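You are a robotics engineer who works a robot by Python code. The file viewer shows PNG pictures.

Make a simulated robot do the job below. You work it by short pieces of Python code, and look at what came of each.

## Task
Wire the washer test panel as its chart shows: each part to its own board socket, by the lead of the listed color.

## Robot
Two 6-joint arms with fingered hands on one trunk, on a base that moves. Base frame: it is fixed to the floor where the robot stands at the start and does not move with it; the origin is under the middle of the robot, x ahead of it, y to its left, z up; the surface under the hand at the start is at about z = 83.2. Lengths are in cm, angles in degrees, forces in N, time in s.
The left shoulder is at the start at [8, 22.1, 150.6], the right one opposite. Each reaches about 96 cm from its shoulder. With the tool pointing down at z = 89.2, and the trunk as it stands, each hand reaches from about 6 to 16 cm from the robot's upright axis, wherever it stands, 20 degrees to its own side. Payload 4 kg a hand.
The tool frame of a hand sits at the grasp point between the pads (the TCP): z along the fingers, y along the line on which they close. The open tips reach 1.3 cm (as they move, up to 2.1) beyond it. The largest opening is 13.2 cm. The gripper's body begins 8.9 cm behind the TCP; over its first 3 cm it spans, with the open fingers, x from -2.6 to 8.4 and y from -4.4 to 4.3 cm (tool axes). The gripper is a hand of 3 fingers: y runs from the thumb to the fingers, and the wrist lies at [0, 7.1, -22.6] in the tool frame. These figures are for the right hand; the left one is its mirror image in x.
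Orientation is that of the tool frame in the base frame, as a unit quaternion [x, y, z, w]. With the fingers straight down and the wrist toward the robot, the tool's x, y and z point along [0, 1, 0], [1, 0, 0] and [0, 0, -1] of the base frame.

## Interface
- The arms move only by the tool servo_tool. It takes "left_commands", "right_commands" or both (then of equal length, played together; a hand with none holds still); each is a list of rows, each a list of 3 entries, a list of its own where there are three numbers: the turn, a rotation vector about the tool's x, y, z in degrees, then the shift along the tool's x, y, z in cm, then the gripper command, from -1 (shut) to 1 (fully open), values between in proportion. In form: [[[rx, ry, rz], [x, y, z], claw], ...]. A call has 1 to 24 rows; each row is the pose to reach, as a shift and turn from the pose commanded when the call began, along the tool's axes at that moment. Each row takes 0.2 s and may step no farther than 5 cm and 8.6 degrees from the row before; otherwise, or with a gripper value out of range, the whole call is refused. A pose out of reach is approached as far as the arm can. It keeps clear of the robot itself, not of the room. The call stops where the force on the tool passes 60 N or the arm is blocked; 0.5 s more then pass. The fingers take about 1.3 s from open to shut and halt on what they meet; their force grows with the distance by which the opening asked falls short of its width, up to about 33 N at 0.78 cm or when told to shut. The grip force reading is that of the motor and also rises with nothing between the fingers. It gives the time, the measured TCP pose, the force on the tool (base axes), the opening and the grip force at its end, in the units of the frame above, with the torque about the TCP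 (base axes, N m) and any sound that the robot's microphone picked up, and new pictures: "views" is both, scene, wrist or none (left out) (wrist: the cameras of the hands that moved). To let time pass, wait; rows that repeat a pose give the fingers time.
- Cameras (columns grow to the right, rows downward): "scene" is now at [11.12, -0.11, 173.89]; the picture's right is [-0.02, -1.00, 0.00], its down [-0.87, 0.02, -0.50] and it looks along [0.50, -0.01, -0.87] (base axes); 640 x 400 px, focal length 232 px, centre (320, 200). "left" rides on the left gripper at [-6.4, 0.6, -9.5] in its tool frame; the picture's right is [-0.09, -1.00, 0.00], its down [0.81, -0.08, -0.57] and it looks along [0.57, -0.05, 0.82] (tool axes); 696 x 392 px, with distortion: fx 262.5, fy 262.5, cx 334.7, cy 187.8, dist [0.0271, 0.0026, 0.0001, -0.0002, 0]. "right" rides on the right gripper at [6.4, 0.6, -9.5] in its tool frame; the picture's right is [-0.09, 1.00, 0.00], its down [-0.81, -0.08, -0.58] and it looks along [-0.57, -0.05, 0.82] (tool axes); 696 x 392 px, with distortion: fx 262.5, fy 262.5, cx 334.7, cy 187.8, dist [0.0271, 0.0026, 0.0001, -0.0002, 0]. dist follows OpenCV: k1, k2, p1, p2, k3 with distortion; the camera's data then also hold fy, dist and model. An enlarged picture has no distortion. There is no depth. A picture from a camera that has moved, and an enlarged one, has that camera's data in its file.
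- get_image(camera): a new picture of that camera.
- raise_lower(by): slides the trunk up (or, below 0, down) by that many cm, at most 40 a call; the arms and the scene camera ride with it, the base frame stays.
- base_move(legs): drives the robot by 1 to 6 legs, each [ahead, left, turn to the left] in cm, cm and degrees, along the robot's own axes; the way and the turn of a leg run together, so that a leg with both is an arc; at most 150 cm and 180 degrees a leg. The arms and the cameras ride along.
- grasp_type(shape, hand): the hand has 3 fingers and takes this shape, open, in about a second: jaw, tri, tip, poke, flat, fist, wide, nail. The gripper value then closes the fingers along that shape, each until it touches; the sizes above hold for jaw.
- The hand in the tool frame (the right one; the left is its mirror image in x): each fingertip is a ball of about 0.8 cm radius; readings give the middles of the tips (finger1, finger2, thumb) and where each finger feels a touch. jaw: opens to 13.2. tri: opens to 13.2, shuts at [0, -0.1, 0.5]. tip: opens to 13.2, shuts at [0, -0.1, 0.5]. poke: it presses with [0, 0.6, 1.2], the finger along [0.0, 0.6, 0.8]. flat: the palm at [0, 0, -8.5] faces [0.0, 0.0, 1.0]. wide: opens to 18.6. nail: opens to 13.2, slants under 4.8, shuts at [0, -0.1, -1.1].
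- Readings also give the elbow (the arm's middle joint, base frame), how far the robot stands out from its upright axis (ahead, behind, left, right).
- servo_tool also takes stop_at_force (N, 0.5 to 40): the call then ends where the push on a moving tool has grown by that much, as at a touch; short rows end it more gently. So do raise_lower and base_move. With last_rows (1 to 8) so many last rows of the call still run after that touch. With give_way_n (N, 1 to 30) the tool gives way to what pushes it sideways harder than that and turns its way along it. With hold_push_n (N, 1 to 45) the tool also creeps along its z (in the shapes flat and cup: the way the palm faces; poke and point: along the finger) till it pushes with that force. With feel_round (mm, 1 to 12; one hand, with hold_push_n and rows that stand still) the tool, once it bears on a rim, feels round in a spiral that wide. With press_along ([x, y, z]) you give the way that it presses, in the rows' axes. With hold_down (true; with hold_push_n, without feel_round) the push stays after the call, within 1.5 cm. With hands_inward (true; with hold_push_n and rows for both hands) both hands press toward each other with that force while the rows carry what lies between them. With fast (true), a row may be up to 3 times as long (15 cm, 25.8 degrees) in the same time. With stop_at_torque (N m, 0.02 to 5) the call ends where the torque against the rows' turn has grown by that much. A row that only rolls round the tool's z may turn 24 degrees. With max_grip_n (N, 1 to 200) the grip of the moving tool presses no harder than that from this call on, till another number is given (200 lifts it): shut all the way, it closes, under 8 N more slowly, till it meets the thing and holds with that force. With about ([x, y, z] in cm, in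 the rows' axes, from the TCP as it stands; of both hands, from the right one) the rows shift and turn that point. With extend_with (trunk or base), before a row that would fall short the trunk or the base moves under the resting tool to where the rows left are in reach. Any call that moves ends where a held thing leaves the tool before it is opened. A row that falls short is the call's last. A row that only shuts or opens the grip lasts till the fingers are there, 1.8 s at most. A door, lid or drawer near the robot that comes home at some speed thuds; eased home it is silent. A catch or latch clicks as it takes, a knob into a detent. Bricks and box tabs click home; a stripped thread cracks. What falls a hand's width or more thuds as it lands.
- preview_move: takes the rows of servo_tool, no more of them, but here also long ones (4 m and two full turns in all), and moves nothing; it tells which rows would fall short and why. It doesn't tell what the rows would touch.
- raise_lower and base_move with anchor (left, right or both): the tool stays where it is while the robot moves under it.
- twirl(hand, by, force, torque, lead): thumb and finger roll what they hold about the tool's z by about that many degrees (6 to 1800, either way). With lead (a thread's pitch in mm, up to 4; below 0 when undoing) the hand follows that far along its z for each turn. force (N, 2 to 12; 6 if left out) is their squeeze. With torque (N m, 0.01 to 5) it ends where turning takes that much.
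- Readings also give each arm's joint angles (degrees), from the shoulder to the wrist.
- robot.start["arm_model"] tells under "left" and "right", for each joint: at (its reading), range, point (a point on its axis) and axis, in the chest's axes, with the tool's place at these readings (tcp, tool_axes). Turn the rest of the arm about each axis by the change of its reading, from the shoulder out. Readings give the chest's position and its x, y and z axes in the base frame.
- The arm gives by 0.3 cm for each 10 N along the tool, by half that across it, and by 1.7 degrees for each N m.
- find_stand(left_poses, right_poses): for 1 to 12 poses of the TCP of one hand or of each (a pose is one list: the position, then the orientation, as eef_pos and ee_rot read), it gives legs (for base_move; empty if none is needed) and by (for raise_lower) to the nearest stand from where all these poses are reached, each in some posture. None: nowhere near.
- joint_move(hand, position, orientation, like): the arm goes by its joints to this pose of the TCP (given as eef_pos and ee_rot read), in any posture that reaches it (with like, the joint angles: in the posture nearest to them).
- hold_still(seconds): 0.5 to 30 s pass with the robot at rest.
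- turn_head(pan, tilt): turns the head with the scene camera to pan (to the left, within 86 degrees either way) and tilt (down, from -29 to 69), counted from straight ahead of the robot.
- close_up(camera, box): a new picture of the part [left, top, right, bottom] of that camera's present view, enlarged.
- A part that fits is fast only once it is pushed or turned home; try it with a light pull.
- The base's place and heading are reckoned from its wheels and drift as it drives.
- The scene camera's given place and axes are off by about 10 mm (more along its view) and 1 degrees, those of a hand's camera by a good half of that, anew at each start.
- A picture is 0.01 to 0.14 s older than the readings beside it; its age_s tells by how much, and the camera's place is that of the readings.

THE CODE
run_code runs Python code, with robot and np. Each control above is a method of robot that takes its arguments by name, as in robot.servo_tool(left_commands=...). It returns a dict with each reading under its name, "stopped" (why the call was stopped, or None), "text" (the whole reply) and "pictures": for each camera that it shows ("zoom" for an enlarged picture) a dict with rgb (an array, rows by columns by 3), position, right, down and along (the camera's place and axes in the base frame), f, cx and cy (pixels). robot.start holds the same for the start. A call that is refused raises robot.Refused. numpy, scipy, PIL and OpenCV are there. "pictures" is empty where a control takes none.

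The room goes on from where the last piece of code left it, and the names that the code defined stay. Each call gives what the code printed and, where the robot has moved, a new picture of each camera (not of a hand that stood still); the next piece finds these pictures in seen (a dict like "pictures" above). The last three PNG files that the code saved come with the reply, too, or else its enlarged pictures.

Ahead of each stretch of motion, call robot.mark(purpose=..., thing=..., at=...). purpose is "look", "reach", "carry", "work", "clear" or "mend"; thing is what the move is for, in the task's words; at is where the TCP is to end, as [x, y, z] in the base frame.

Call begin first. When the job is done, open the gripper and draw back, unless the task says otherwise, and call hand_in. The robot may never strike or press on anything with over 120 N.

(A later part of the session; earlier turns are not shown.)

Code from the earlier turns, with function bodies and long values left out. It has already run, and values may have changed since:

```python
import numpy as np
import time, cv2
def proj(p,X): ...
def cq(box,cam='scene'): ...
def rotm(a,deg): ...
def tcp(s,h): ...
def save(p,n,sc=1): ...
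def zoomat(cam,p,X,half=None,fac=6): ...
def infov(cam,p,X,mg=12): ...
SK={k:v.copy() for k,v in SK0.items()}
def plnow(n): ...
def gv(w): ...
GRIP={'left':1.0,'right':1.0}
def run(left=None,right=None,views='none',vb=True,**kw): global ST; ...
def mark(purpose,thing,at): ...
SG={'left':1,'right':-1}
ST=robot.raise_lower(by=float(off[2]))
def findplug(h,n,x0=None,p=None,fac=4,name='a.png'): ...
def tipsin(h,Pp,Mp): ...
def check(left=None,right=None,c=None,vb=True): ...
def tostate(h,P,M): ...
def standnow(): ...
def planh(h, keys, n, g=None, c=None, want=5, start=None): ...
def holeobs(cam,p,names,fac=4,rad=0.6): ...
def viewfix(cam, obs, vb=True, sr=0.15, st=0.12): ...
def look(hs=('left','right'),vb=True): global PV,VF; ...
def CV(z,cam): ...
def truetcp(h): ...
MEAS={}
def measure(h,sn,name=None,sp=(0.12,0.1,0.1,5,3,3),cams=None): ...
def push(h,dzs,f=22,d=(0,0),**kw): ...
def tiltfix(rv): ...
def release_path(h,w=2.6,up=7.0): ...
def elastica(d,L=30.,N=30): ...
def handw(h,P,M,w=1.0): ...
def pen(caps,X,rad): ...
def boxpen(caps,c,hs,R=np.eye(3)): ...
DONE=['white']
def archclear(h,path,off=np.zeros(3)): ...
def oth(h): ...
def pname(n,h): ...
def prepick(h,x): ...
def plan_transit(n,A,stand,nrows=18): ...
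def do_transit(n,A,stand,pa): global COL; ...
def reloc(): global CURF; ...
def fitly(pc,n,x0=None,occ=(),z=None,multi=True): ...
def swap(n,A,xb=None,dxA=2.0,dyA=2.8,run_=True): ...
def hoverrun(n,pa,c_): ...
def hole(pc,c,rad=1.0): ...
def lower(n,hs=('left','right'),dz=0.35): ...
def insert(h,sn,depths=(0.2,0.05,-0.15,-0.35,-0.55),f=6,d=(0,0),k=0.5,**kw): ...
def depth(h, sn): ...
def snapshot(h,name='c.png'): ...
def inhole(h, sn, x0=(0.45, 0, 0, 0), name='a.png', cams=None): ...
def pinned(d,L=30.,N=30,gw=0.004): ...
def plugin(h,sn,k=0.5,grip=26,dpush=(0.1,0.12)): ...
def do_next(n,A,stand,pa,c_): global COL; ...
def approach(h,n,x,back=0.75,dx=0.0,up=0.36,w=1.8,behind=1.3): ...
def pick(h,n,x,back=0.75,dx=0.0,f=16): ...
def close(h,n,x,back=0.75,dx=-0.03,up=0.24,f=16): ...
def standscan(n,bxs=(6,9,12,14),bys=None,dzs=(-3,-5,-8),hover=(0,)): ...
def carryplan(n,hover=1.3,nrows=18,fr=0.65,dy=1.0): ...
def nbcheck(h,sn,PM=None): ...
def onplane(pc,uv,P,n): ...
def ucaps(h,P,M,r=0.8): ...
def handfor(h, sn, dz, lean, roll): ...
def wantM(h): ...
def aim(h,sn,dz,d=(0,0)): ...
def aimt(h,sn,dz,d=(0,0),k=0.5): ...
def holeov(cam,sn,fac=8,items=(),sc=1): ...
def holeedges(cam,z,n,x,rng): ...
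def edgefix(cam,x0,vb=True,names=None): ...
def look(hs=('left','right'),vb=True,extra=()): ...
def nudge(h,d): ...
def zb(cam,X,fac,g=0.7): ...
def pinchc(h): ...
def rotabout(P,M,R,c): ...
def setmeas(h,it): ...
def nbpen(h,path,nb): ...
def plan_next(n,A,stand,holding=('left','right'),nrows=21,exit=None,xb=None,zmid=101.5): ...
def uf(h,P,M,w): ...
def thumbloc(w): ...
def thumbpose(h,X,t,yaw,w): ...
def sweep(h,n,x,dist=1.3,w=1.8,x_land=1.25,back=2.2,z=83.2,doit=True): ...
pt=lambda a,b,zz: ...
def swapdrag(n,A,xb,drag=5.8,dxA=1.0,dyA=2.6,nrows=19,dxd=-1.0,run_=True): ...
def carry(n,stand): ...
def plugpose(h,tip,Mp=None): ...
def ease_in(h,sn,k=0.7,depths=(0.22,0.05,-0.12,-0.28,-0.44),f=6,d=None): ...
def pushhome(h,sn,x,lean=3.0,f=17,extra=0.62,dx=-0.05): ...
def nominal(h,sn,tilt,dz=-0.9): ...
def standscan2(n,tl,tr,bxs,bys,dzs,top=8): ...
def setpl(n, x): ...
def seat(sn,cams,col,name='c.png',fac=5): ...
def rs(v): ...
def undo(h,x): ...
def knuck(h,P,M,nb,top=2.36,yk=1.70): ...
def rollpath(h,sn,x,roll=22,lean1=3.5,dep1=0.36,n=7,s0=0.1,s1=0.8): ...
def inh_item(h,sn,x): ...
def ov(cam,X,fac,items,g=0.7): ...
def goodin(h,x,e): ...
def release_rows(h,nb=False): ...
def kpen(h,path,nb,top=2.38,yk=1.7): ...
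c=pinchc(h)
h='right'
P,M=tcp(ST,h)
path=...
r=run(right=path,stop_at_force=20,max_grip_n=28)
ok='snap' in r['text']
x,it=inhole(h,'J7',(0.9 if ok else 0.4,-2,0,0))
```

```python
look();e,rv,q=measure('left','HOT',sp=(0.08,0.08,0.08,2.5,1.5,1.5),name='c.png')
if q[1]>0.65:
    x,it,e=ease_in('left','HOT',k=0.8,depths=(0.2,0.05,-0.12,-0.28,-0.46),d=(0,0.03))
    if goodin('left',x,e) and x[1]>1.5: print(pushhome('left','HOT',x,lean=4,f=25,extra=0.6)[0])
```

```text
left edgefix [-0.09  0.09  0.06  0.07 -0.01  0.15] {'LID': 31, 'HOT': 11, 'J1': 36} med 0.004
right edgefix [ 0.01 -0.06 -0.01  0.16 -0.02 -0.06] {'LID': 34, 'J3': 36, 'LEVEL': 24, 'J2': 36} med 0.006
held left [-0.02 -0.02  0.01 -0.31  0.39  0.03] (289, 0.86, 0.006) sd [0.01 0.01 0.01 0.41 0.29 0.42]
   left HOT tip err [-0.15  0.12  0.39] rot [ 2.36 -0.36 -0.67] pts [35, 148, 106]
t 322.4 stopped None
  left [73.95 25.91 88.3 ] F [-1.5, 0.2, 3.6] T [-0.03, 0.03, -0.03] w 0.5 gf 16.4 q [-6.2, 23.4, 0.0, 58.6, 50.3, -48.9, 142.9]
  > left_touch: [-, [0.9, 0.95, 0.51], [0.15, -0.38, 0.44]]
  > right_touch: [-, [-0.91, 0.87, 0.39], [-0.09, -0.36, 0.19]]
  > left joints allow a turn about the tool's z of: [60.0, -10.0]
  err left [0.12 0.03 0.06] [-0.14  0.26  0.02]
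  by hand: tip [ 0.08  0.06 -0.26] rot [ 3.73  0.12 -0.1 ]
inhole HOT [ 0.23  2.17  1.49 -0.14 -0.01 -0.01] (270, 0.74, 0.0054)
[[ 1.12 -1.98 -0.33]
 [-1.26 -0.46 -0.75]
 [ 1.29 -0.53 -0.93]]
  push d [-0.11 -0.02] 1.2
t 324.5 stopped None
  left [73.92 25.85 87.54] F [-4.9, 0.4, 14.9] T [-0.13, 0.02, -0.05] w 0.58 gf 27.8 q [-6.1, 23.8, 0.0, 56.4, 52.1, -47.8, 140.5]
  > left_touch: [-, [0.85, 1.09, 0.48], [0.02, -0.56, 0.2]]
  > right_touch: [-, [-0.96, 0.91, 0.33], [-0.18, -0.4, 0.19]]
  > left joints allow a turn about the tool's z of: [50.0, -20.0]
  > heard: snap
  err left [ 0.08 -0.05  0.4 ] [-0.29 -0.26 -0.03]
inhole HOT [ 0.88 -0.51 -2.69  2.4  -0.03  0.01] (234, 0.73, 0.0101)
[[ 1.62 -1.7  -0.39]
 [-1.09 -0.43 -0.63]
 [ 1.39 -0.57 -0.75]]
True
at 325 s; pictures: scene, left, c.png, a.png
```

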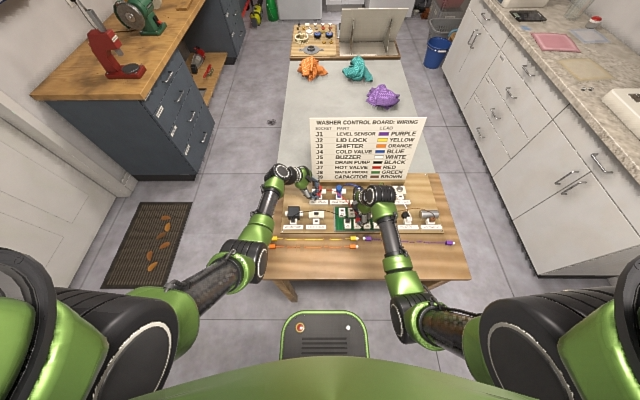

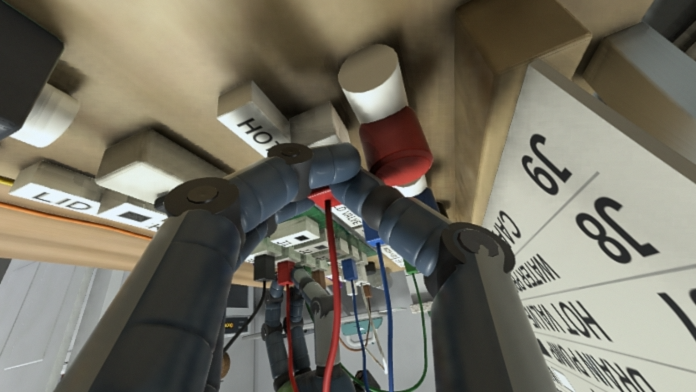

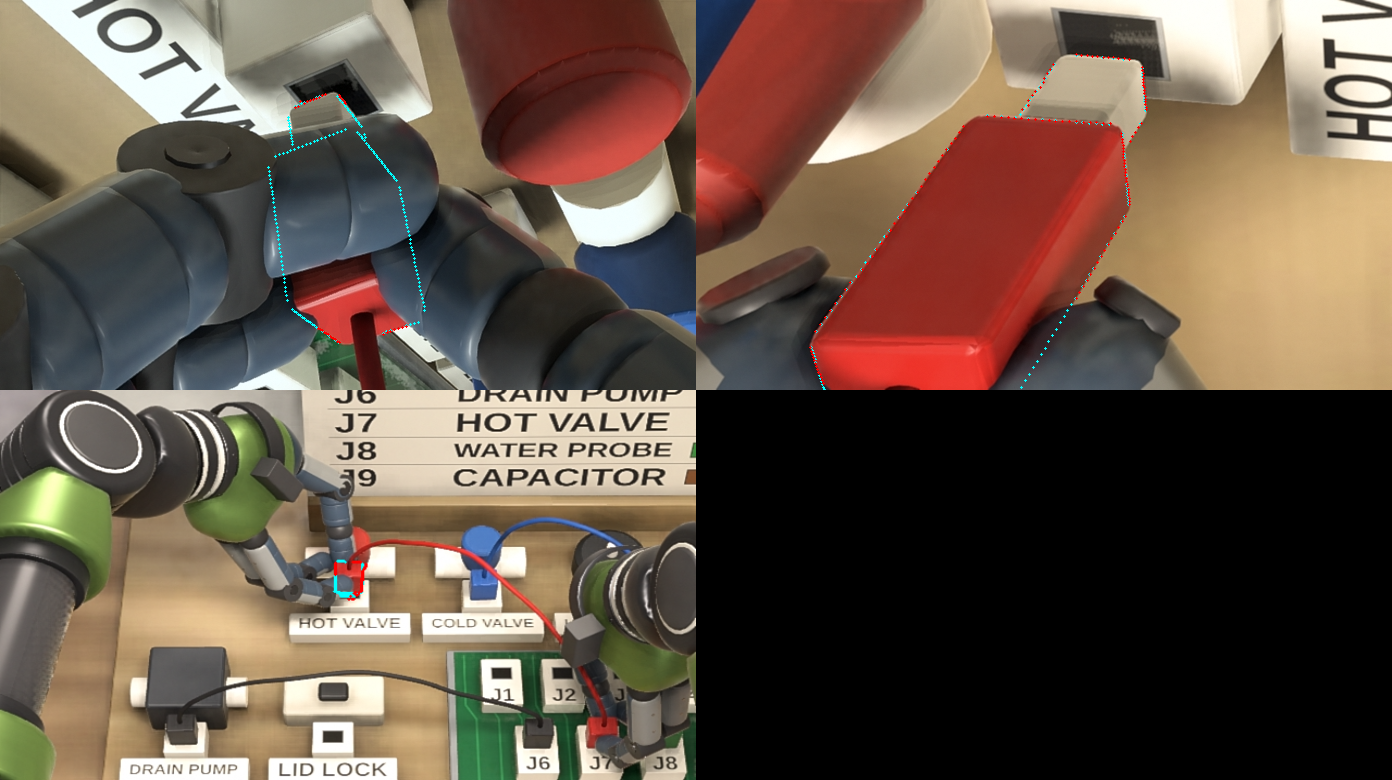

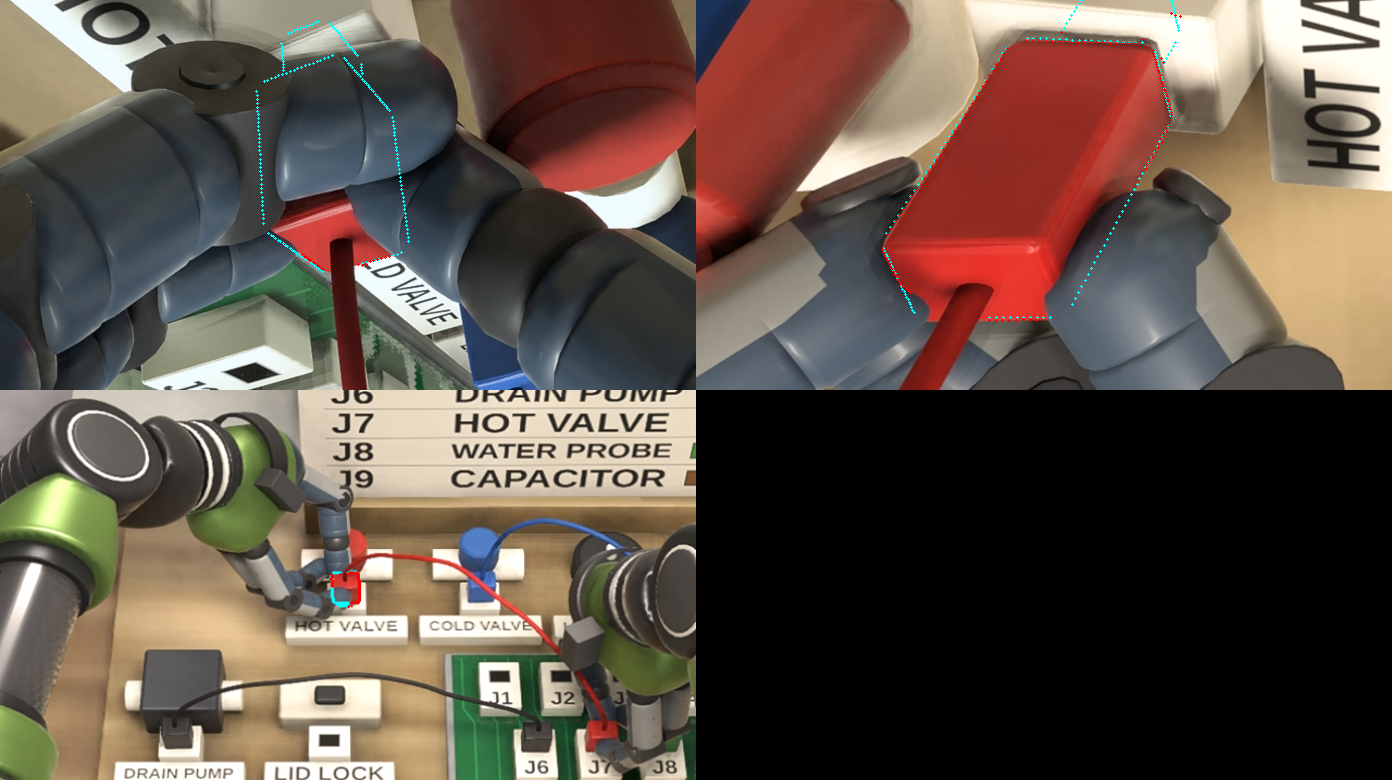

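```python
DONE.append('red');LEANX={'left':3,'right':3}
for c_y,nms in((11,('orangeR','yellowR')),(43,('orangeL','yellowL'))):
    pc=CV(zoomat('scene',PV['scene'],[53,c_y,83],fac=8),'scene')
    for nm in nms:
        x,q,_=fitly(pc,nm,plnow(nm));print(nm,plnow(nm).round(2),x,q)
        if q[1]>0.6 and q[0]>120: setpl(nm,x)
pc=CV(zoomat('scene',PV['scene'],[57,22,83],fac=12),'scene');im=pc['rgb'].copy()
for xx,zz,c in((57,82.15,(255,0,0)),(58,82.15,(0,255,0)),(57,83.7,(0,0,255)),(58,83.7,(255,0,255))):
    u,v=proj(pc,np.array([xx,22+(zz-83)*3,zz]));cv2.circle(im,(int(u),int(v)),2,c,-1)
save(im,'a.png',1.5)
stand=(1.0,28.0,-23)
pa,c_=plan_next('orange','left',stand,exit={'right':[-0.3,0.3,7.0]},xb=plnow('orangeR')+[0,1.5,0],zmid=102.5)
for h in SG: print(h,[np.round(tostate(h,P,M),1).tolist() for P,M,g in pa[h][::3]])
```

```text
orangeR [51.24 10.74  0.43] [51.22 11.14  0.47] (196, 0.77, 0.0084)
yellowR [54.64 10.74  1.04] [54.64 10.75  0.14] (196, 0.83, 0.0118)
orangeL [51.21 43.13 -0.79] [51.24 43.54  0.46] (145, 0.86, 0.005)
yellowL [54.87 43.28 -2.16] [54.63 43.16 -0.57] (114, 0.78, 0.0089)
left arch [(-0.6, 'l1', 'red'), (-2.2, 'l1', 'red'), (-5.1, 't1', 'red'), (-8.9, 'l1', 'black'), (-9.0, '', 'white'), (-9.0, '', 'white'), (-9.0, '', 'white')]
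right arch [(1.5, 'cam', 'green'), (-0.4, 't1', 'red'), (-2.4, 'u1', 'green'), (-6.4, 't1', 'green'), (-8.2, 't1', 'green'), (-9.0, '', 'white'), (-9.0, '', 'white')]
margins {'left': (7.5, 13, [-14.0, 19.0, 0.0, 102.0, 8.0, -85.0, 164.0]), 'right': (10.9, 22, [-3.0, 13.0, 0.0, 123.0, 4.0, -104.0, 152.0])} 
 arms (6.0, 'wrist', 'hand', 22) low {'left': (86.2, 'u1', 0), 'right': (86.8, 't1', 0)} step [2.5 6.5]
(7.5, 6.0, np.True_)
left pick margin 9.3
right pick margin 9.8
left [[73.6, 25.3, 88.2, -27.3, -3.3, -2.3], [73.6, 25.9, 90.3, -27.3, -4.5, -2.3], [73.6, 27.0, 94.0, -27.3, -6.1, -2.3], [71.8, 28.4, 99.6, -18.8, -6.6, -2.0], [68.7, 29.9, 104.6, -2.9, -6.0, -1.5], [65.5, 31.7, 106.6, 16.4, -4.7, -1.0], [62.4, 33.4, 108.1, 35.6, -2.7, -0.5], [59.8, 34.8, 109.1, 53.0, -0.3, -0.1]]
right [[61.4, 9.0, 87.7, 0.0, 3.3, 3.3], [61.3, 9.1, 89.9, 0.0, 3.3, 3.3], [61.1, 9.3, 93.9, 0.0, 3.3, 3.3], [61.0, 8.2, 100.4, 1.5, 3.4, 2.9], [60.9, 6.2, 106.4, 4.3, 3.6, 2.2], [60.8, 4.2, 108.8, 7.7, 3.7, 1.5], [60.6, 2.3, 110.6, 11.1, 3.8, 0.8], [60.5, 0.6, 111.6, 14.1, 4.0, 0.2]]
at 325 s; pictures: a.png
```

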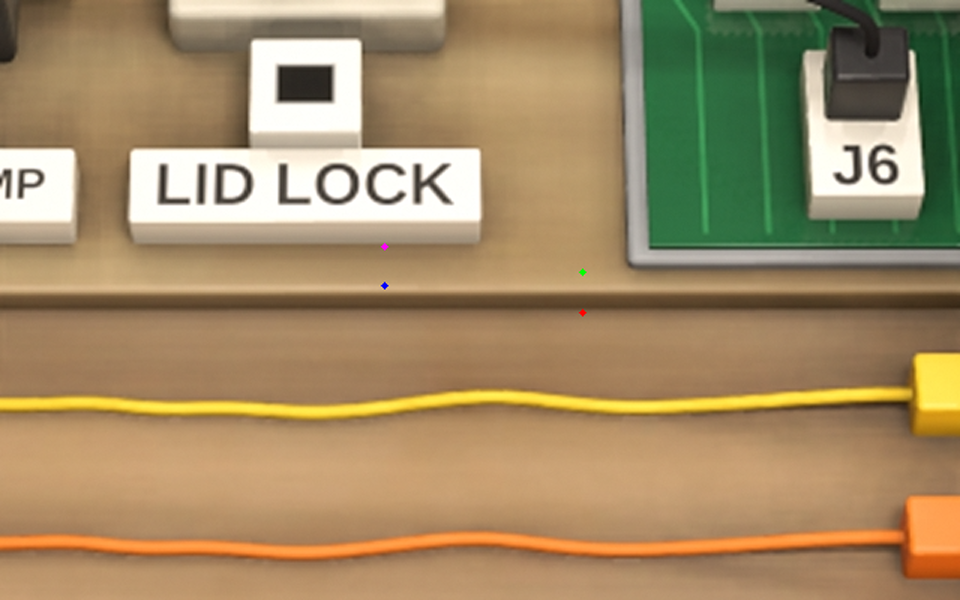

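```python
def nbfix(pa,h):
    p=pa[h];s=-SG[h]
    p[0]=(p[0][0]+[0,s*0.06,0.03],p[0][1],gv(0.95));p[1]=(p[1][0]+[0,s*0.22,0.2],p[1][1],gv(1.25));p[2]=(p[2][0]+[0,s*0.25,0],p[2][1],gv(1.3));p[3]=(p[3][0]+[0,s*0.15,0],p[3][1],p[3][2])
nbfix(pa,'right')
ob=do_next('orange','left',stand,pa,c_);xy_,_=findplug('left','yellowL',name='b.png')
```

```text
t 330.0 stopped None
  left [ 59.33  35.14 109.32] F [0.7, -0.7, -0.6] T [0.02, 0.02, 0.01] w 2.61 gf 0.1 q [-37.1, 14.7, 0.0, 100.0, -49.6, -100.5, 159.3]
  right [ 60.65  -0.28 111.56] F [-0.3, -0.3, -0.2] T [0.01, -0.01, 0.02] w 2.65 gf 0.1 q [-2.5, 11.5, 0.0, 124.7, 3.9, -103.9, 151.8]
  > left joints allow a turn about the tool's z of: [40.0, -10.0]
  > right joints allow a turn about the tool's z of: [20.0, -20.0]
  err left [ 0.06 -0.06 -0.61] [ 0.31  0.29 -0.04]
  err right [-0.13 -0.02 -0.84] [-0.09  0.25 -0.13]
t 335.1 stopped None
  left [51.07 40.64 88.17] F [-0.9, 0.1, -0.9] T [0.01, 0.0, 0.0] w 2.61 gf 0.0 q [-37.1, 14.7, 0.0, 99.5, -49.8, -100.1, 159.6]
  right [52.42  5.24 90.61] F [-0.1, 0.4, -0.5] T [0.02, -0.01, 0.0] w 2.65 gf 0.1 q [-2.6, 11.5, 0.0, 124.5, 3.9, -103.8, 151.8]
stand [  0.81  28.2  -22.92] 0.2062639151900622
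frame [-0.15 -0.25  0.06  0.  ] 1
orangeL [51.19 43.74  0.44] shift [-0.06  0.27 -0.02] (153, 0.99, 0.0094)
yellowL [54.59 43.35  0.47] shift [-0.28  0.07  2.63] (163, 0.85, 0.0083)
at 335 s; pictures: scene, right, left, c.png, a.png, b.png
```

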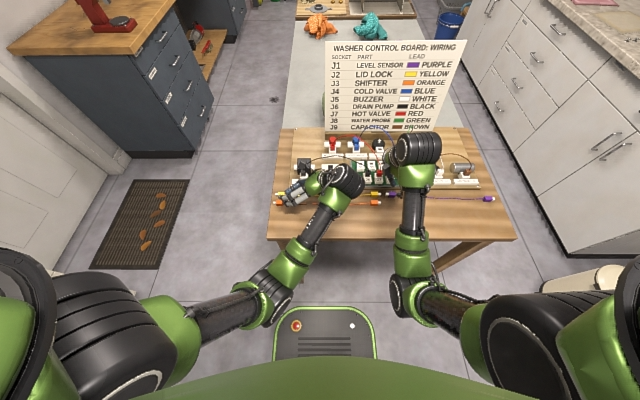

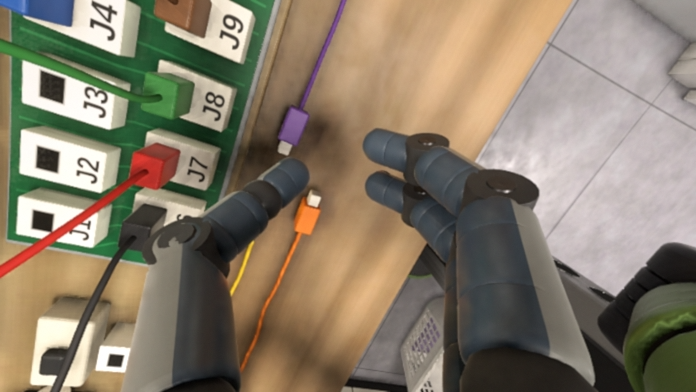

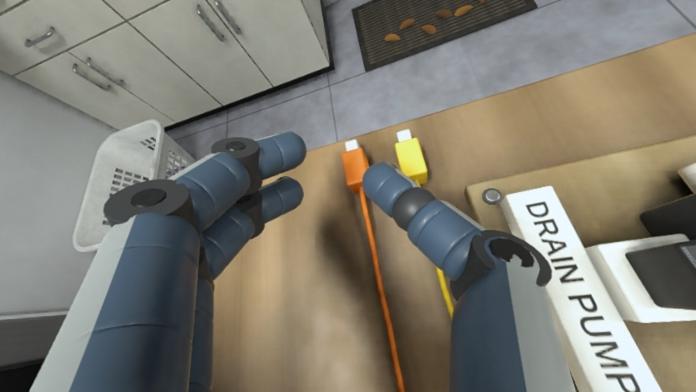

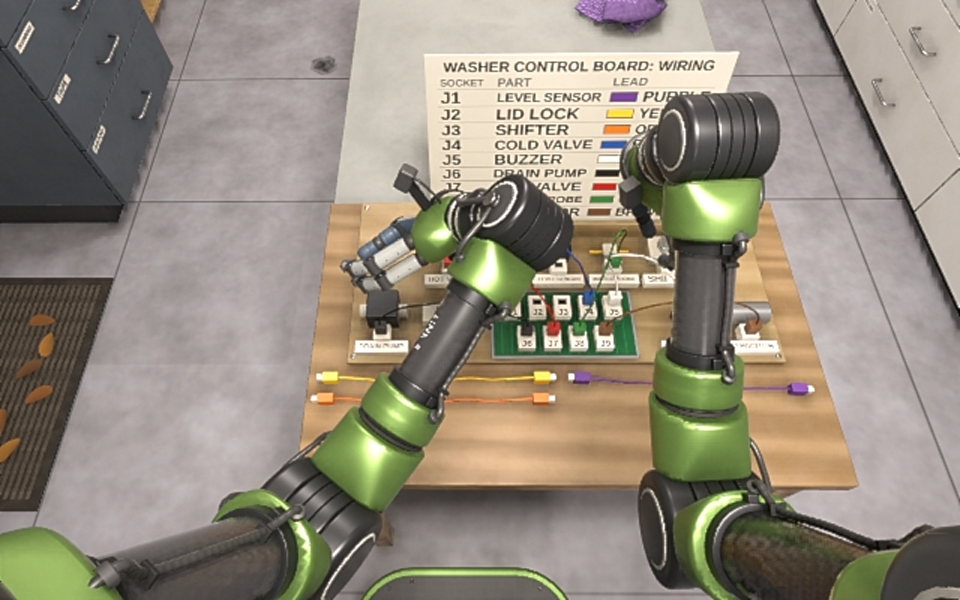

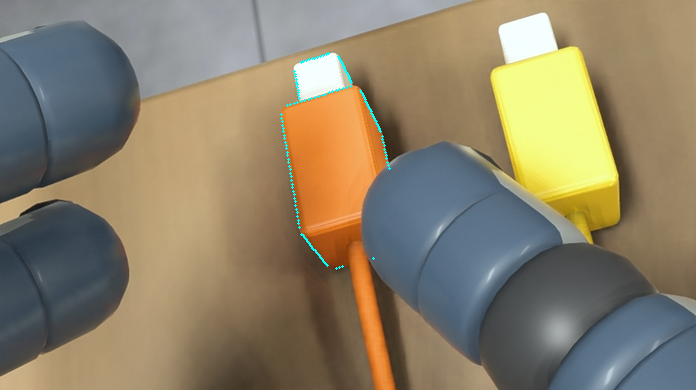

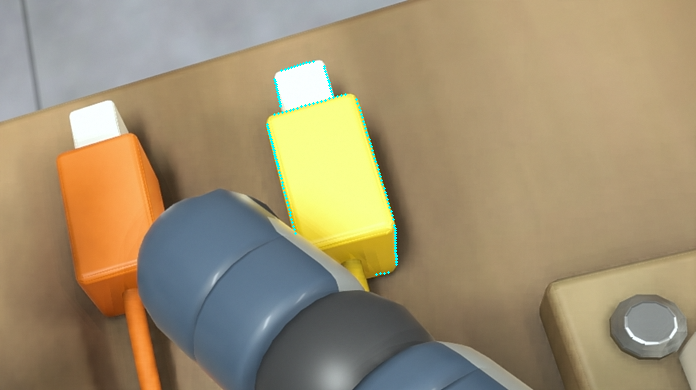

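```python
ok=pick('left','orange',ob[0],back=0.8,dx=-0.15);print(ok)
if ok:
    xb=plnow('orangeR')+[-0.3,3.1,3];ob=swapdrag('orange','left',xb,drag=3.0,nrows=17,dxd=-1.5,dxA=0.5)
```

```text
t 337.8 stopped None
  left [51.21 42.75 84.  ] F [0.1, 0.1, 0.4] T [-0.02, 0.02, 0.0] w 1.9 gf 0.1 q [-34.6, 11.4, 0.0, 96.9, -48.1, -94.4, 162.8]
  > left joints allow a turn about the tool's z of: [50.0, -10.0]
  err left [-0.12 -0.15 -0.03] [-0.13  0.27  0.03]
orangeL [51.1  43.57 -0.07] shift [-0.09 -0.17 -0.5 ] (165, 0.96, 0.0041)
[[-1.   -2.18  0.51]
 [-2.12 -0.48 -0.7 ]
 [ 1.61 -0.01 -0.75]]
corr [ 0.26 -0.07  0.03]
t 339.4 stopped None
  left [51.35 42.73 83.92] F [0.7, -0.8, 1.8] T [0.02, 0.02, -0.02] w 0.94 gf 11.9 q [-34.7, 11.4, 0.0, 96.8, -48.2, -93.7, 162.7]
  > left_touch: [[-0.78, 0.19, 1.11], [0.87, 0.9, 0.43], [0.32, -0.34, 0.34]]
  > left joints allow a turn about the tool's z of: [50.0, -10.0]
  err left [-0.    0.    0.01] [ 0.04 -0.22 -0.04]
held left [-0.01 -0.03  0.05 -1.59  3.53 -5.47] (51, 0.94, 0.0047) sd [0.02 0.04 0.02 1.14 0.56 0.89]
[[ 0.6  -1.8   0.06]
 [-1.25 -0.21 -0.85]
 [ 1.42 -0.09 -0.72]]
True
margins {'left': (9.1, 16, [2.0, 7.0, 0.0, 122.0, 31.0, -96.0, 163.0]), 'right': (11.7, 0, [-3.0, 12.0, 0.0, 123.0, 3.0, -103.0, 152.0])} 
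 arms (4.0, 'hand', 'wrist', 16) low {'left': (83.1, 'l1', 0), 'right': (86.2, 't1', 16)} step [1.1 7.5]
(9.1, 4.0, np.True_)
t 344.3 stopped None
  left [50.75 43.94 87.91] F [-0.3, 0.1, -0.3] T [-0.02, 0.0, -0.02] w 0.7 gf 15.9 q [2.5, 7.1, 0.0, 122.6, 31.0, -95.8, 163.3]
  right [51.38 17.18 88.14] F [0.7, -0.4, -0.7] T [-0.06, -0.02, 0.02] w 2.65 gf 0.1 q [-38.3, 14.1, 0.0, 100.5, -48.6, -98.5, 158.4]
  > left_touch: [-, [0.91, 0.96, 0.49], [0.23, -0.24, 0.28]]
  > left joints allow a turn about the tool's z of: [50.0, -10.0]
  > right joints allow a turn about the tool's z of: [10.0, -40.0]
  err left [0.13 0.07 0.03] [-0.36  0.01  0.31]
  err right [0.17 0.14 0.16] [ 0.26 -0.08  0.22]
orangeR [51.03 14.38  5.94] shift [0.1  0.21 2.47] (176, 1.0, 0.0085)
at 344 s; pictures: scene, right, left, b.png, c.png, a.png
```

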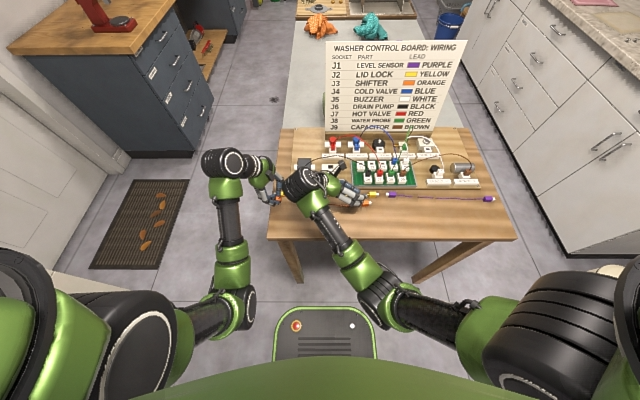

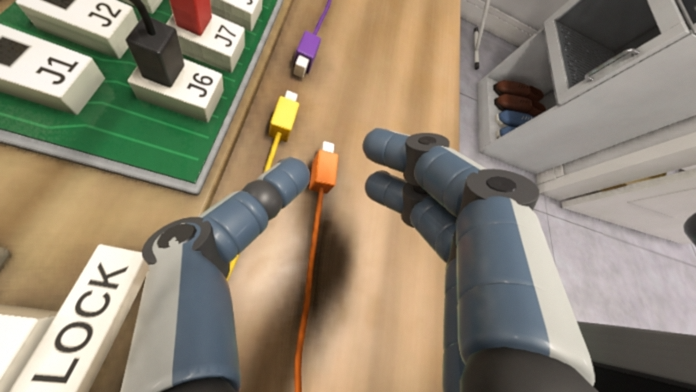

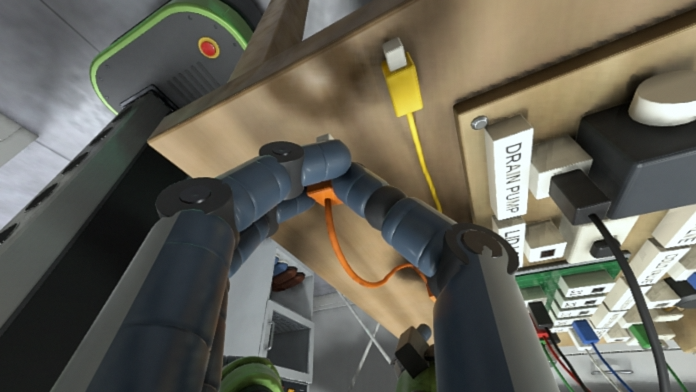

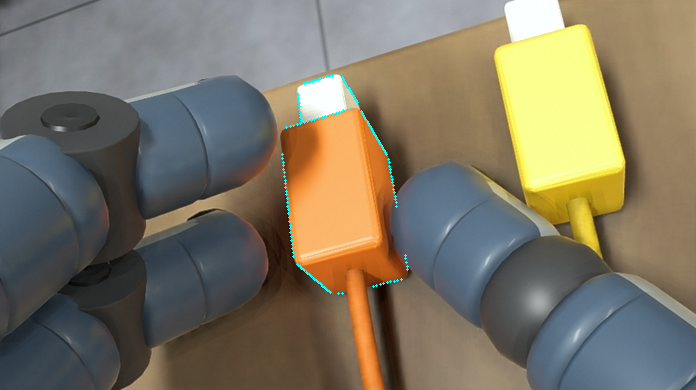

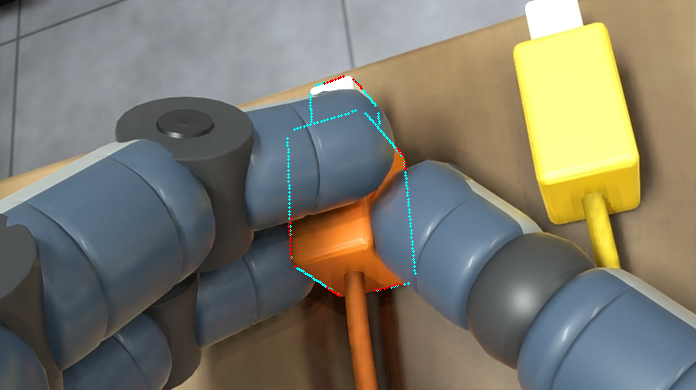

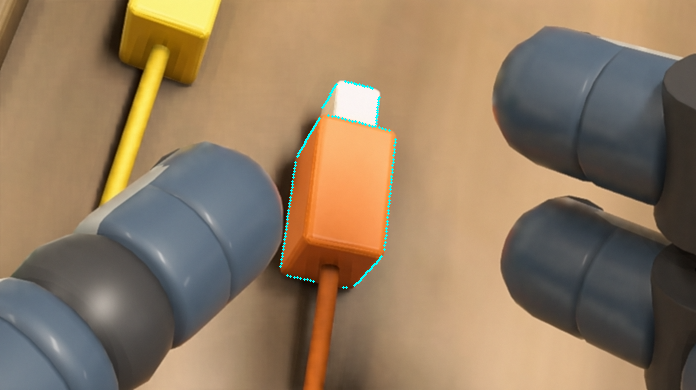

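```python
look(vb=False)
pcS=CV(zoomat('scene',PV['scene'],SK['SHIFTER']+[3,0,0],fac=18),'scene');save(pcS['rgb'],'a.png',2)
print([(c,infov(c,PV[c],SK['SHIFTER']+[3,0,1],2)) for c in SG])
import os,glob;print(len(glob.glob('*.png')),sorted(glob.glob('*.png'),key=os.path.getmtime)[-6:])
```

```text
[('left', np.True_), ('right', np.False_)]
14 ['za.png', 'zb.png', 'zc.png', 'b.png', 'c.png', 'a.png']
at 344 s; pictures: a.png
```

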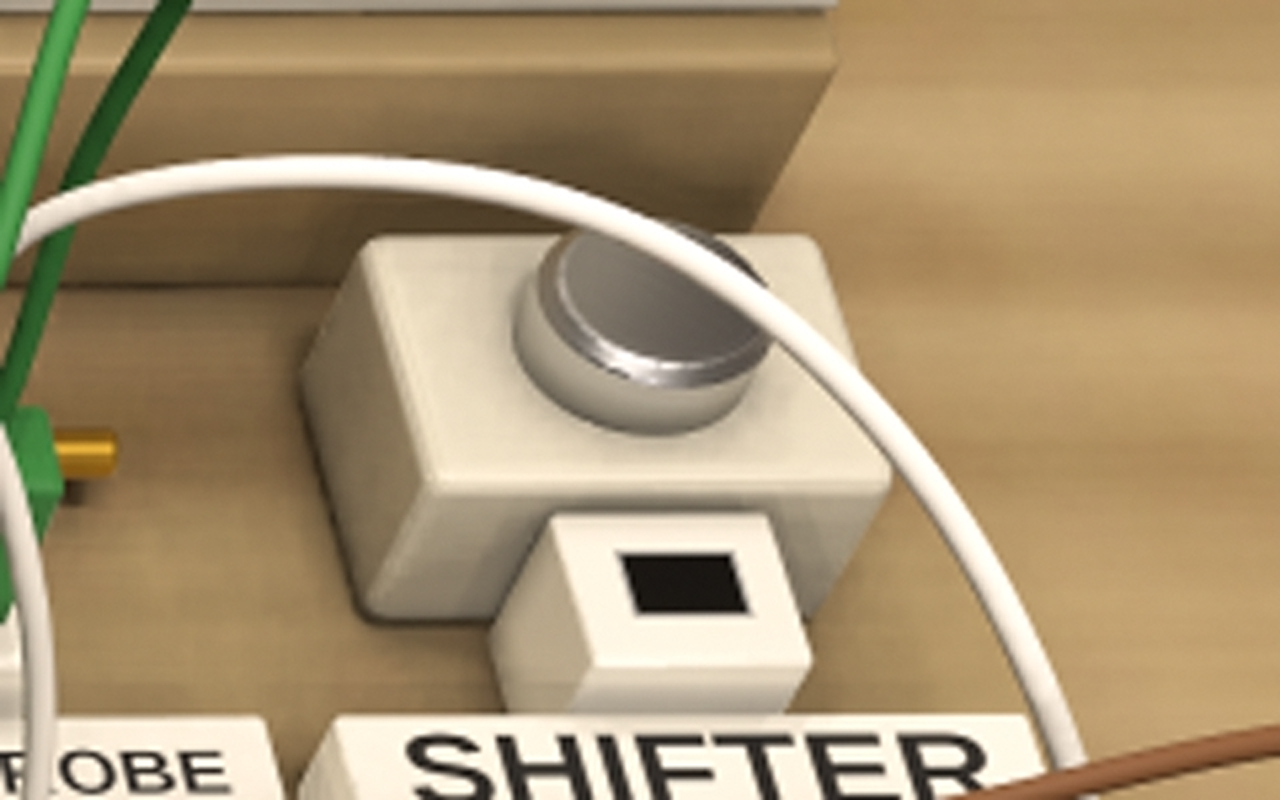

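```python
S=SK['SHIFTER']
for nm,uv in(('hole',(686,583)),('blk front',(660,484)),('blk back',(595,238)),('disc top c',(655,300)),('disc top near',(674,374)),('disc base near',(658,432)),('sock far',(659,514))):
    print(nm,(onplane(pcS,np.array(uv)/2,S,np.array([0,1.,0]))-S).round(2))
for z in(0.3,0.6): 
    f=lambda uv:(onplane(pcS,np.array(uv)/2,S+[0,0,z],np.array([0,0,1.]))-S).round(2);print(z,f((430,484)),f((892,484)),f((515,330)))
```

```text
hole [-0.07  0.    0.08]
blk front [1.43 0.   0.17]
blk back [5.25 0.   0.39]
disc top c [3.41 0.   1.19]
disc top near [2.29 0.   1.11]
disc base near [2.   0.   0.45]
sock far [ 1.14  0.   -0.03]
0.3 [1.31 2.8  0.3 ] [ 1.29 -2.67  0.3 ] [3.81 1.25 0.3 ]
0.6 [1.03 2.97 0.6 ] [ 1.   -2.47  0.6 ] [3.52 1.42 0.6 ]
at 344 s; pictures: none, as the robot has not moved
```

```python
ok=pick('right','orange',ob[0],back=0.92);print(ok)
standscan2('orange',(-26,),(-26,),(6,9,12),(-4,-2,0),(-7,-4,-1),top=5)
```

```text
t 346.8 stopped None
  right [51.08 15.35 84.02] F [0.0, -0.5, 0.1] T [0.03, 0.0, 0.0] w 1.77 gf 0.1 q [-36.9, 9.8, 0.0, 99.2, -47.1, -92.5, 160.0]
  > left_touch: [-, [0.91, 1.02, 0.48], [0.17, -0.3, 0.41]]
  > right joints allow a turn about the tool's z of: [10.0, -50.0]
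  err right [-0.13 -0.02 -0.01] [ 0.07  0.33 -0.08]
orangeR [51.15 14.53  5.77] shift [ 0.12  0.15 -0.18] (165, 0.95, 0.0044)
[[-0.86  2.22  0.41]
 [-1.86  0.45 -0.73]
 [ 1.72  0.01 -0.84]]
corr [0.08 0.13 0.  ]
t 348.5 stopped None
  right [51.21 15.6  84.04] F [0.0, 0.1, 1.8] T [-0.05, 0.03, -0.03] w 0.72 gf 11.3 q [-37.0, 9.8, 0.0, 99.0, -47.4, -92.1, 160.4]
  > left_touch: [-, [0.94, 0.99, 0.54], [0.22, -0.34, 0.36]]
  > right_touch: [[0.65, 0.04, 1.18], [-0.93, 0.79, 0.38], [-0.28, -0.48, 0.23]]
  > right joints allow a turn about the tool's z of: [10.0, -50.0]
  err right [-0.09  0.08  0.13] [ 0.03 -0.2   0.21]
held right [-0.23  0.02 -0.03 -0.99  3.1  -1.34] (42, 0.81, 0.0051) sd [0.02 0.05 0.02 1.61 0.73 1.14]
[[ 0.64  1.87  0.04]
 [-1.28  0.21 -0.89]
 [ 1.38  0.44 -0.83]]
True
[22.7 12.  -2.  -1.  25.6 22.7]
[22.6 12.  -4.  -1.  27.9 22.6]
[22.5 12.   0.  -1.  23.3 22.5]
[22.1 12.  -4.  -4.  23.5 22.1]
[21.5  9.  -2.  -4.  22.2 21.5]
at 348 s; pictures: scene, right, b.png, c.png
```

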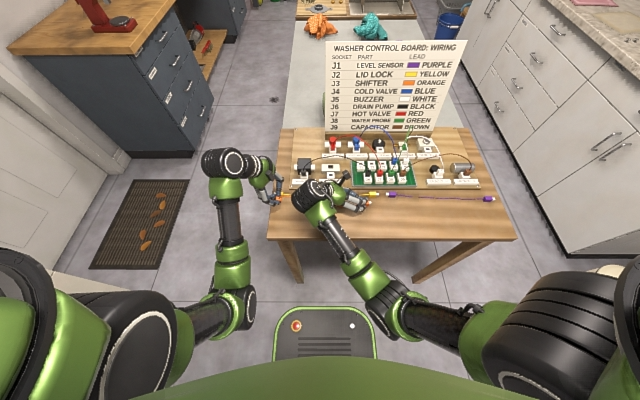

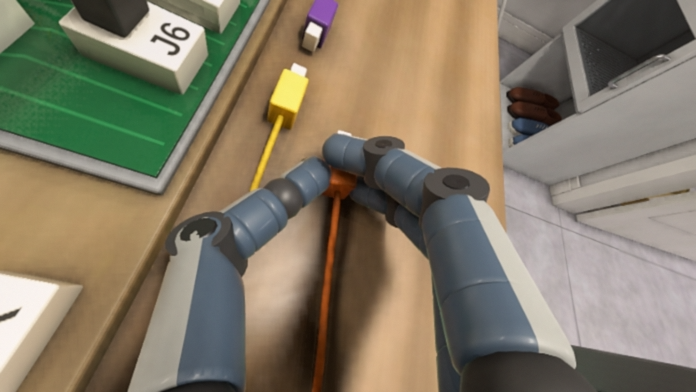

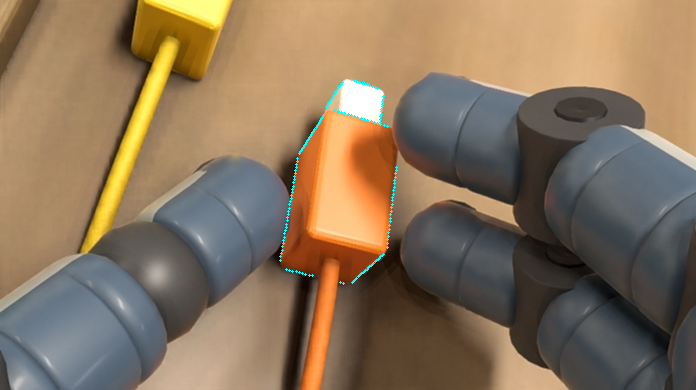

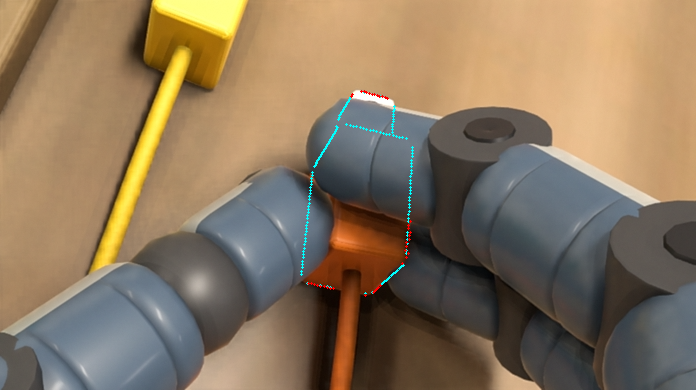

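```python
out=carry('orange',(10,-2,-2))
save(cq([230,150,410,262])['rgb'],'a.png',2)
for h in SG: print(h,[archclear(h,out[0][h][i:i+1])[:3] for i in range(6,18)])
```

```text
t 354.6 stopped None
  left [ 60.04  13.12 108.99] F [0.3, 0.5, 0.7] T [0.01, 0.01, 0.0] w 0.65 gf 16.2 q [2.4, 7.2, 0.0, 122.9, 30.9, -96.1, 163.5]
  right [ 60.66 -15.32 104.91] F [1.1, -0.4, 0.1] T [-0.01, 0.01, 0.02] w 0.45 gf 16.1 q [-37.0, 9.8, 0.0, 99.2, -47.4, -92.4, 160.1]
  > left_touch: [-, [0.9, 0.99, 0.54], [0.19, -0.36, 0.32]]
  > right_touch: [-, [-0.93, 0.78, 0.4], [-0.12, -0.51, 0.3]]
stand [ 9.97 -2.53 -2.05] 0.3036647881260015
frame [-0.19 -0.26  0.06  0.  ] 3
held left [-0.05 -0.    0.04 -2.43  0.62 -0.33] (41, 0.93, 0.0042) sd [0.02 0.04 0.02 0.88 0.58 1.1 ]
held right [ 0.    0.    0.02 -0.13 -2.    0.79] (39, 0.95, 0.004) sd [0.02 0.04 0.02 1.45 0.53 1.48]
left [ 59.61  12.54 108.69 -12.28  -5.49  -0.07] [ 66.66   6.87  89.7  -25.18  -4.98   4.67] (102, 0.65, (-0.6, 't2', 'blue', 12)) end (1.8, 'palm', 'blue', 0)
right [ 60.29 -15.31 104.25  58.16   6.04  -0.08] [ 73.45 -11.19  89.84 -29.98  -0.66   1.02] (96, 0.65, (-3.9, 'l2', 'white', 8)) end (-6.9, 'l3', 'brown', 0)
margins {'left': (8.5, 0, [2.0, 8.0, 0.0, 121.0, 31.0, -95.0, 163.0]), 'right': (7.7, 7, [-17.0, 13.0, 0.0, 99.0, -7.0, -80.0, 164.0])} 
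 arms (6.8, 'hand', 'wrist', 0) low {'left': (87.9, 'u1', 17), 'right': (87.9, 'u1', 17)} step [2.  5.8]
(7.7, 6.8, np.True_)
left [(-7.7, 'u1', 'red'), (-6.8, 'u1', 'red'), (-5.8, 't1', 'blue'), (-4.8, 't1', 'blue'), (-3.8, 't1', 'blue'), (-2.3, 't2', 'blue'), (-0.6, 't2', 'blue'), (0.8, 't2', 'blue'), (0.5, 'u2', 'red'), (0.9, 'u2', 'red'), (0.9, 'u3', 'red'), (1.8, 'palm', 'blue')]
right [(-3.9, 'l1', 'white'), (-3.9, 'l1', 'white'), (-3.9, 'l2', 'white'), (-4.0, 'l2', 'white'), (-4.1, 'l2', 'brown'), (-4.5, 'l2', 'brown'), (-4.9, 'l2', 'brown'), (-5.2, 'l3', 'brown'), (-5.4, 'l3', 'brown'), (-5.8, 'l3', 'brown'), (-6.3, 'l3', 'brown'), (-6.9, 'l3', 'brown')]
at 355 s; pictures: scene, right, left, a.png
```

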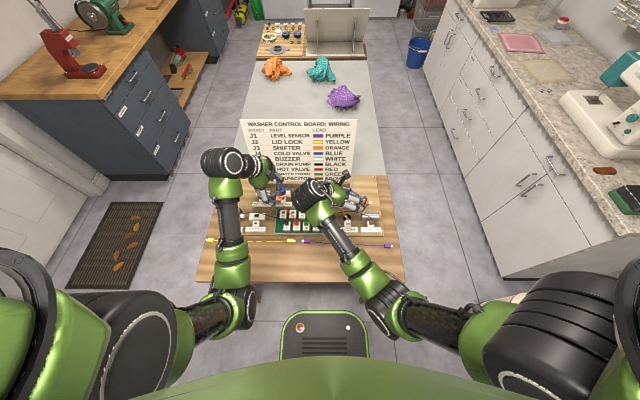

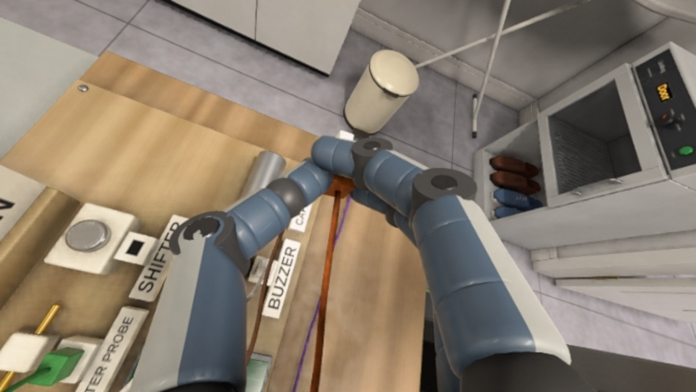

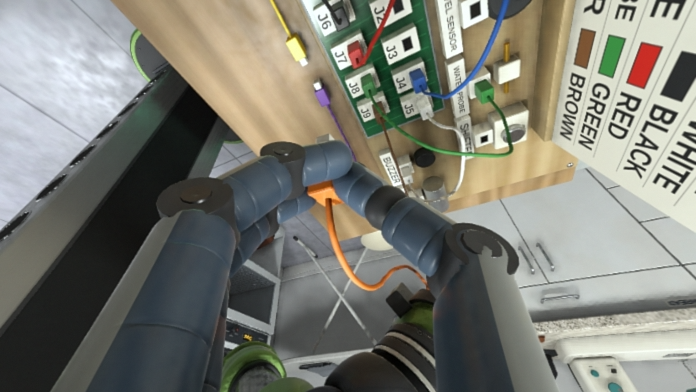

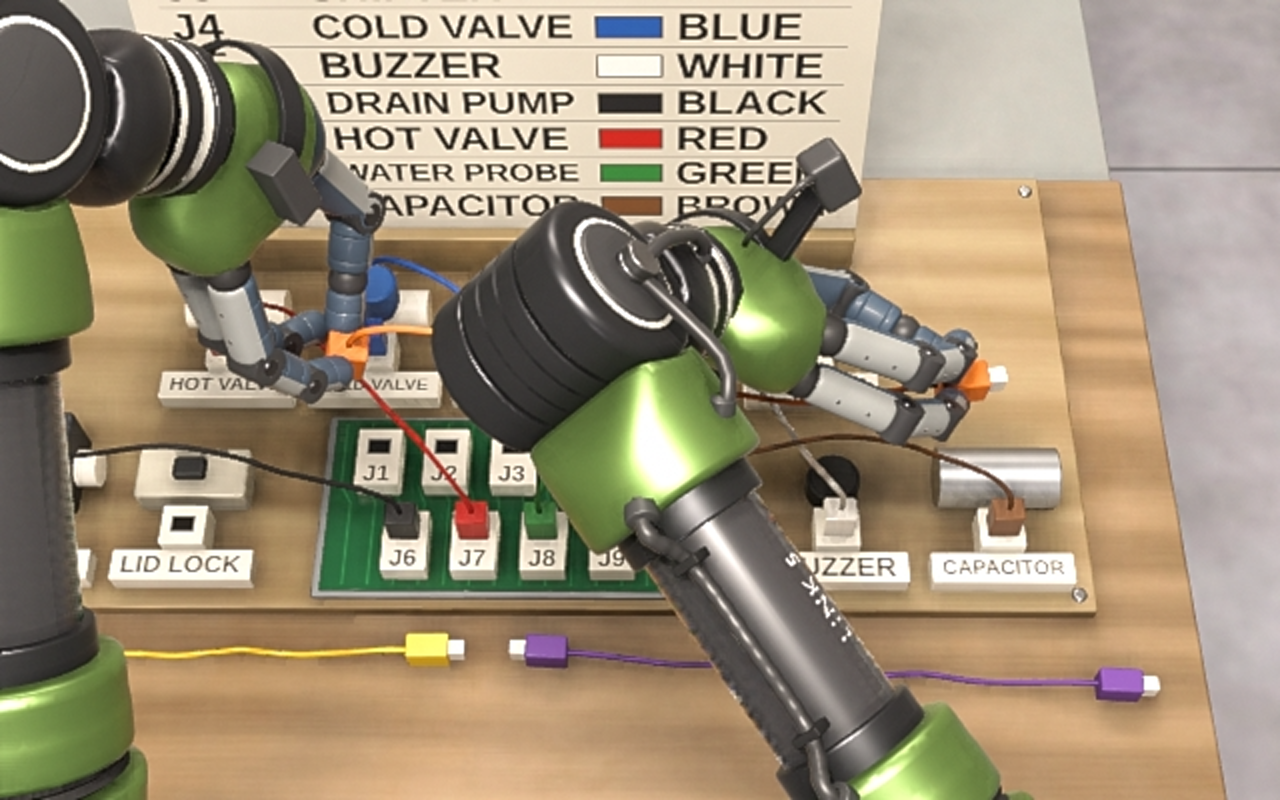

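```python
hoverrun('orange',*out)
for h in SG: print(tipsin(h,*MEAS[h]))
```

```text
t 359.4 stopped None
  left [66.96  7.29 89.74] F [-0.1, 0.0, -0.2] T [0.01, -0.03, 0.03] w 0.61 gf 16.0 q [0.4, 12.1, 0.0, 79.4, 44.3, -65.8, 149.4]
  right [ 73.76 -11.92  89.86] F [0.1, 0.3, -0.5] T [0.0, -0.01, -0.01] w 0.44 gf 16.0 q [1.8, 19.4, 0.0, 67.3, 50.4, -56.7, 147.1]
  > left_touch: [-, [0.87, 1.01, 0.52], [0.21, -0.15, 0.24]]
  > right_touch: [-, [-0.87, 0.82, 0.38], [-0.12, -0.43, 0.34]]
  > left joints allow a turn about the tool's z of: [100.0, -10.0]
  > right joints allow a turn about the tool's z of: [10.0, -80.0]
  err left [-0.05 -0.22 -0.07] [-0.24 -0.45 -0.18]
  err right [ 0.04 -0.05 -0.04] [0.21 0.11 0.23]
left edgefix [-0.07  0.01  0.02  0.    0.12 -0.05] {'J3': 36, 'LEVEL': 36, 'J2': 27} med 0.007
right edgefix [-0.05 -0.05 -0.02 -0.12  0.1   0.02] {'SHIFTER': 23} med 0.004
held left [-0.1  -0.03 -0.03  0.69  3.18 -3.73] (267, 0.66, 0.0126) sd [0.01 0.01 0.01 0.4  0.43 0.59]
   left J3 tip err [ 0.05 -0.3   1.32] rot [ 3.47 -3.63  3.56] pts [25, 150, 92]
held right [ 0.01  0.07 -0.02  2.19 -4.45  2.15] (138, 0.67, 0.0091) sd [0.01 0.01 0.01 0.38 0.61 0.83]
   right SHIFTER tip err [-0.1   0.12  1.55] rot [-0.68  4.39 -2.  ] pts [36, 102]
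[[ 1.26 -1.55  0.09]
 [-1.25 -0.32 -0.68]
 [ 1.42 -0.18 -0.6 ]]
[[ 1.18  1.68 -0.15]
 [-1.4   0.3  -0.64]
 [ 1.19  0.37 -0.8 ]]
at 359 s; pictures: scene, right, left, a.png, b.png
```

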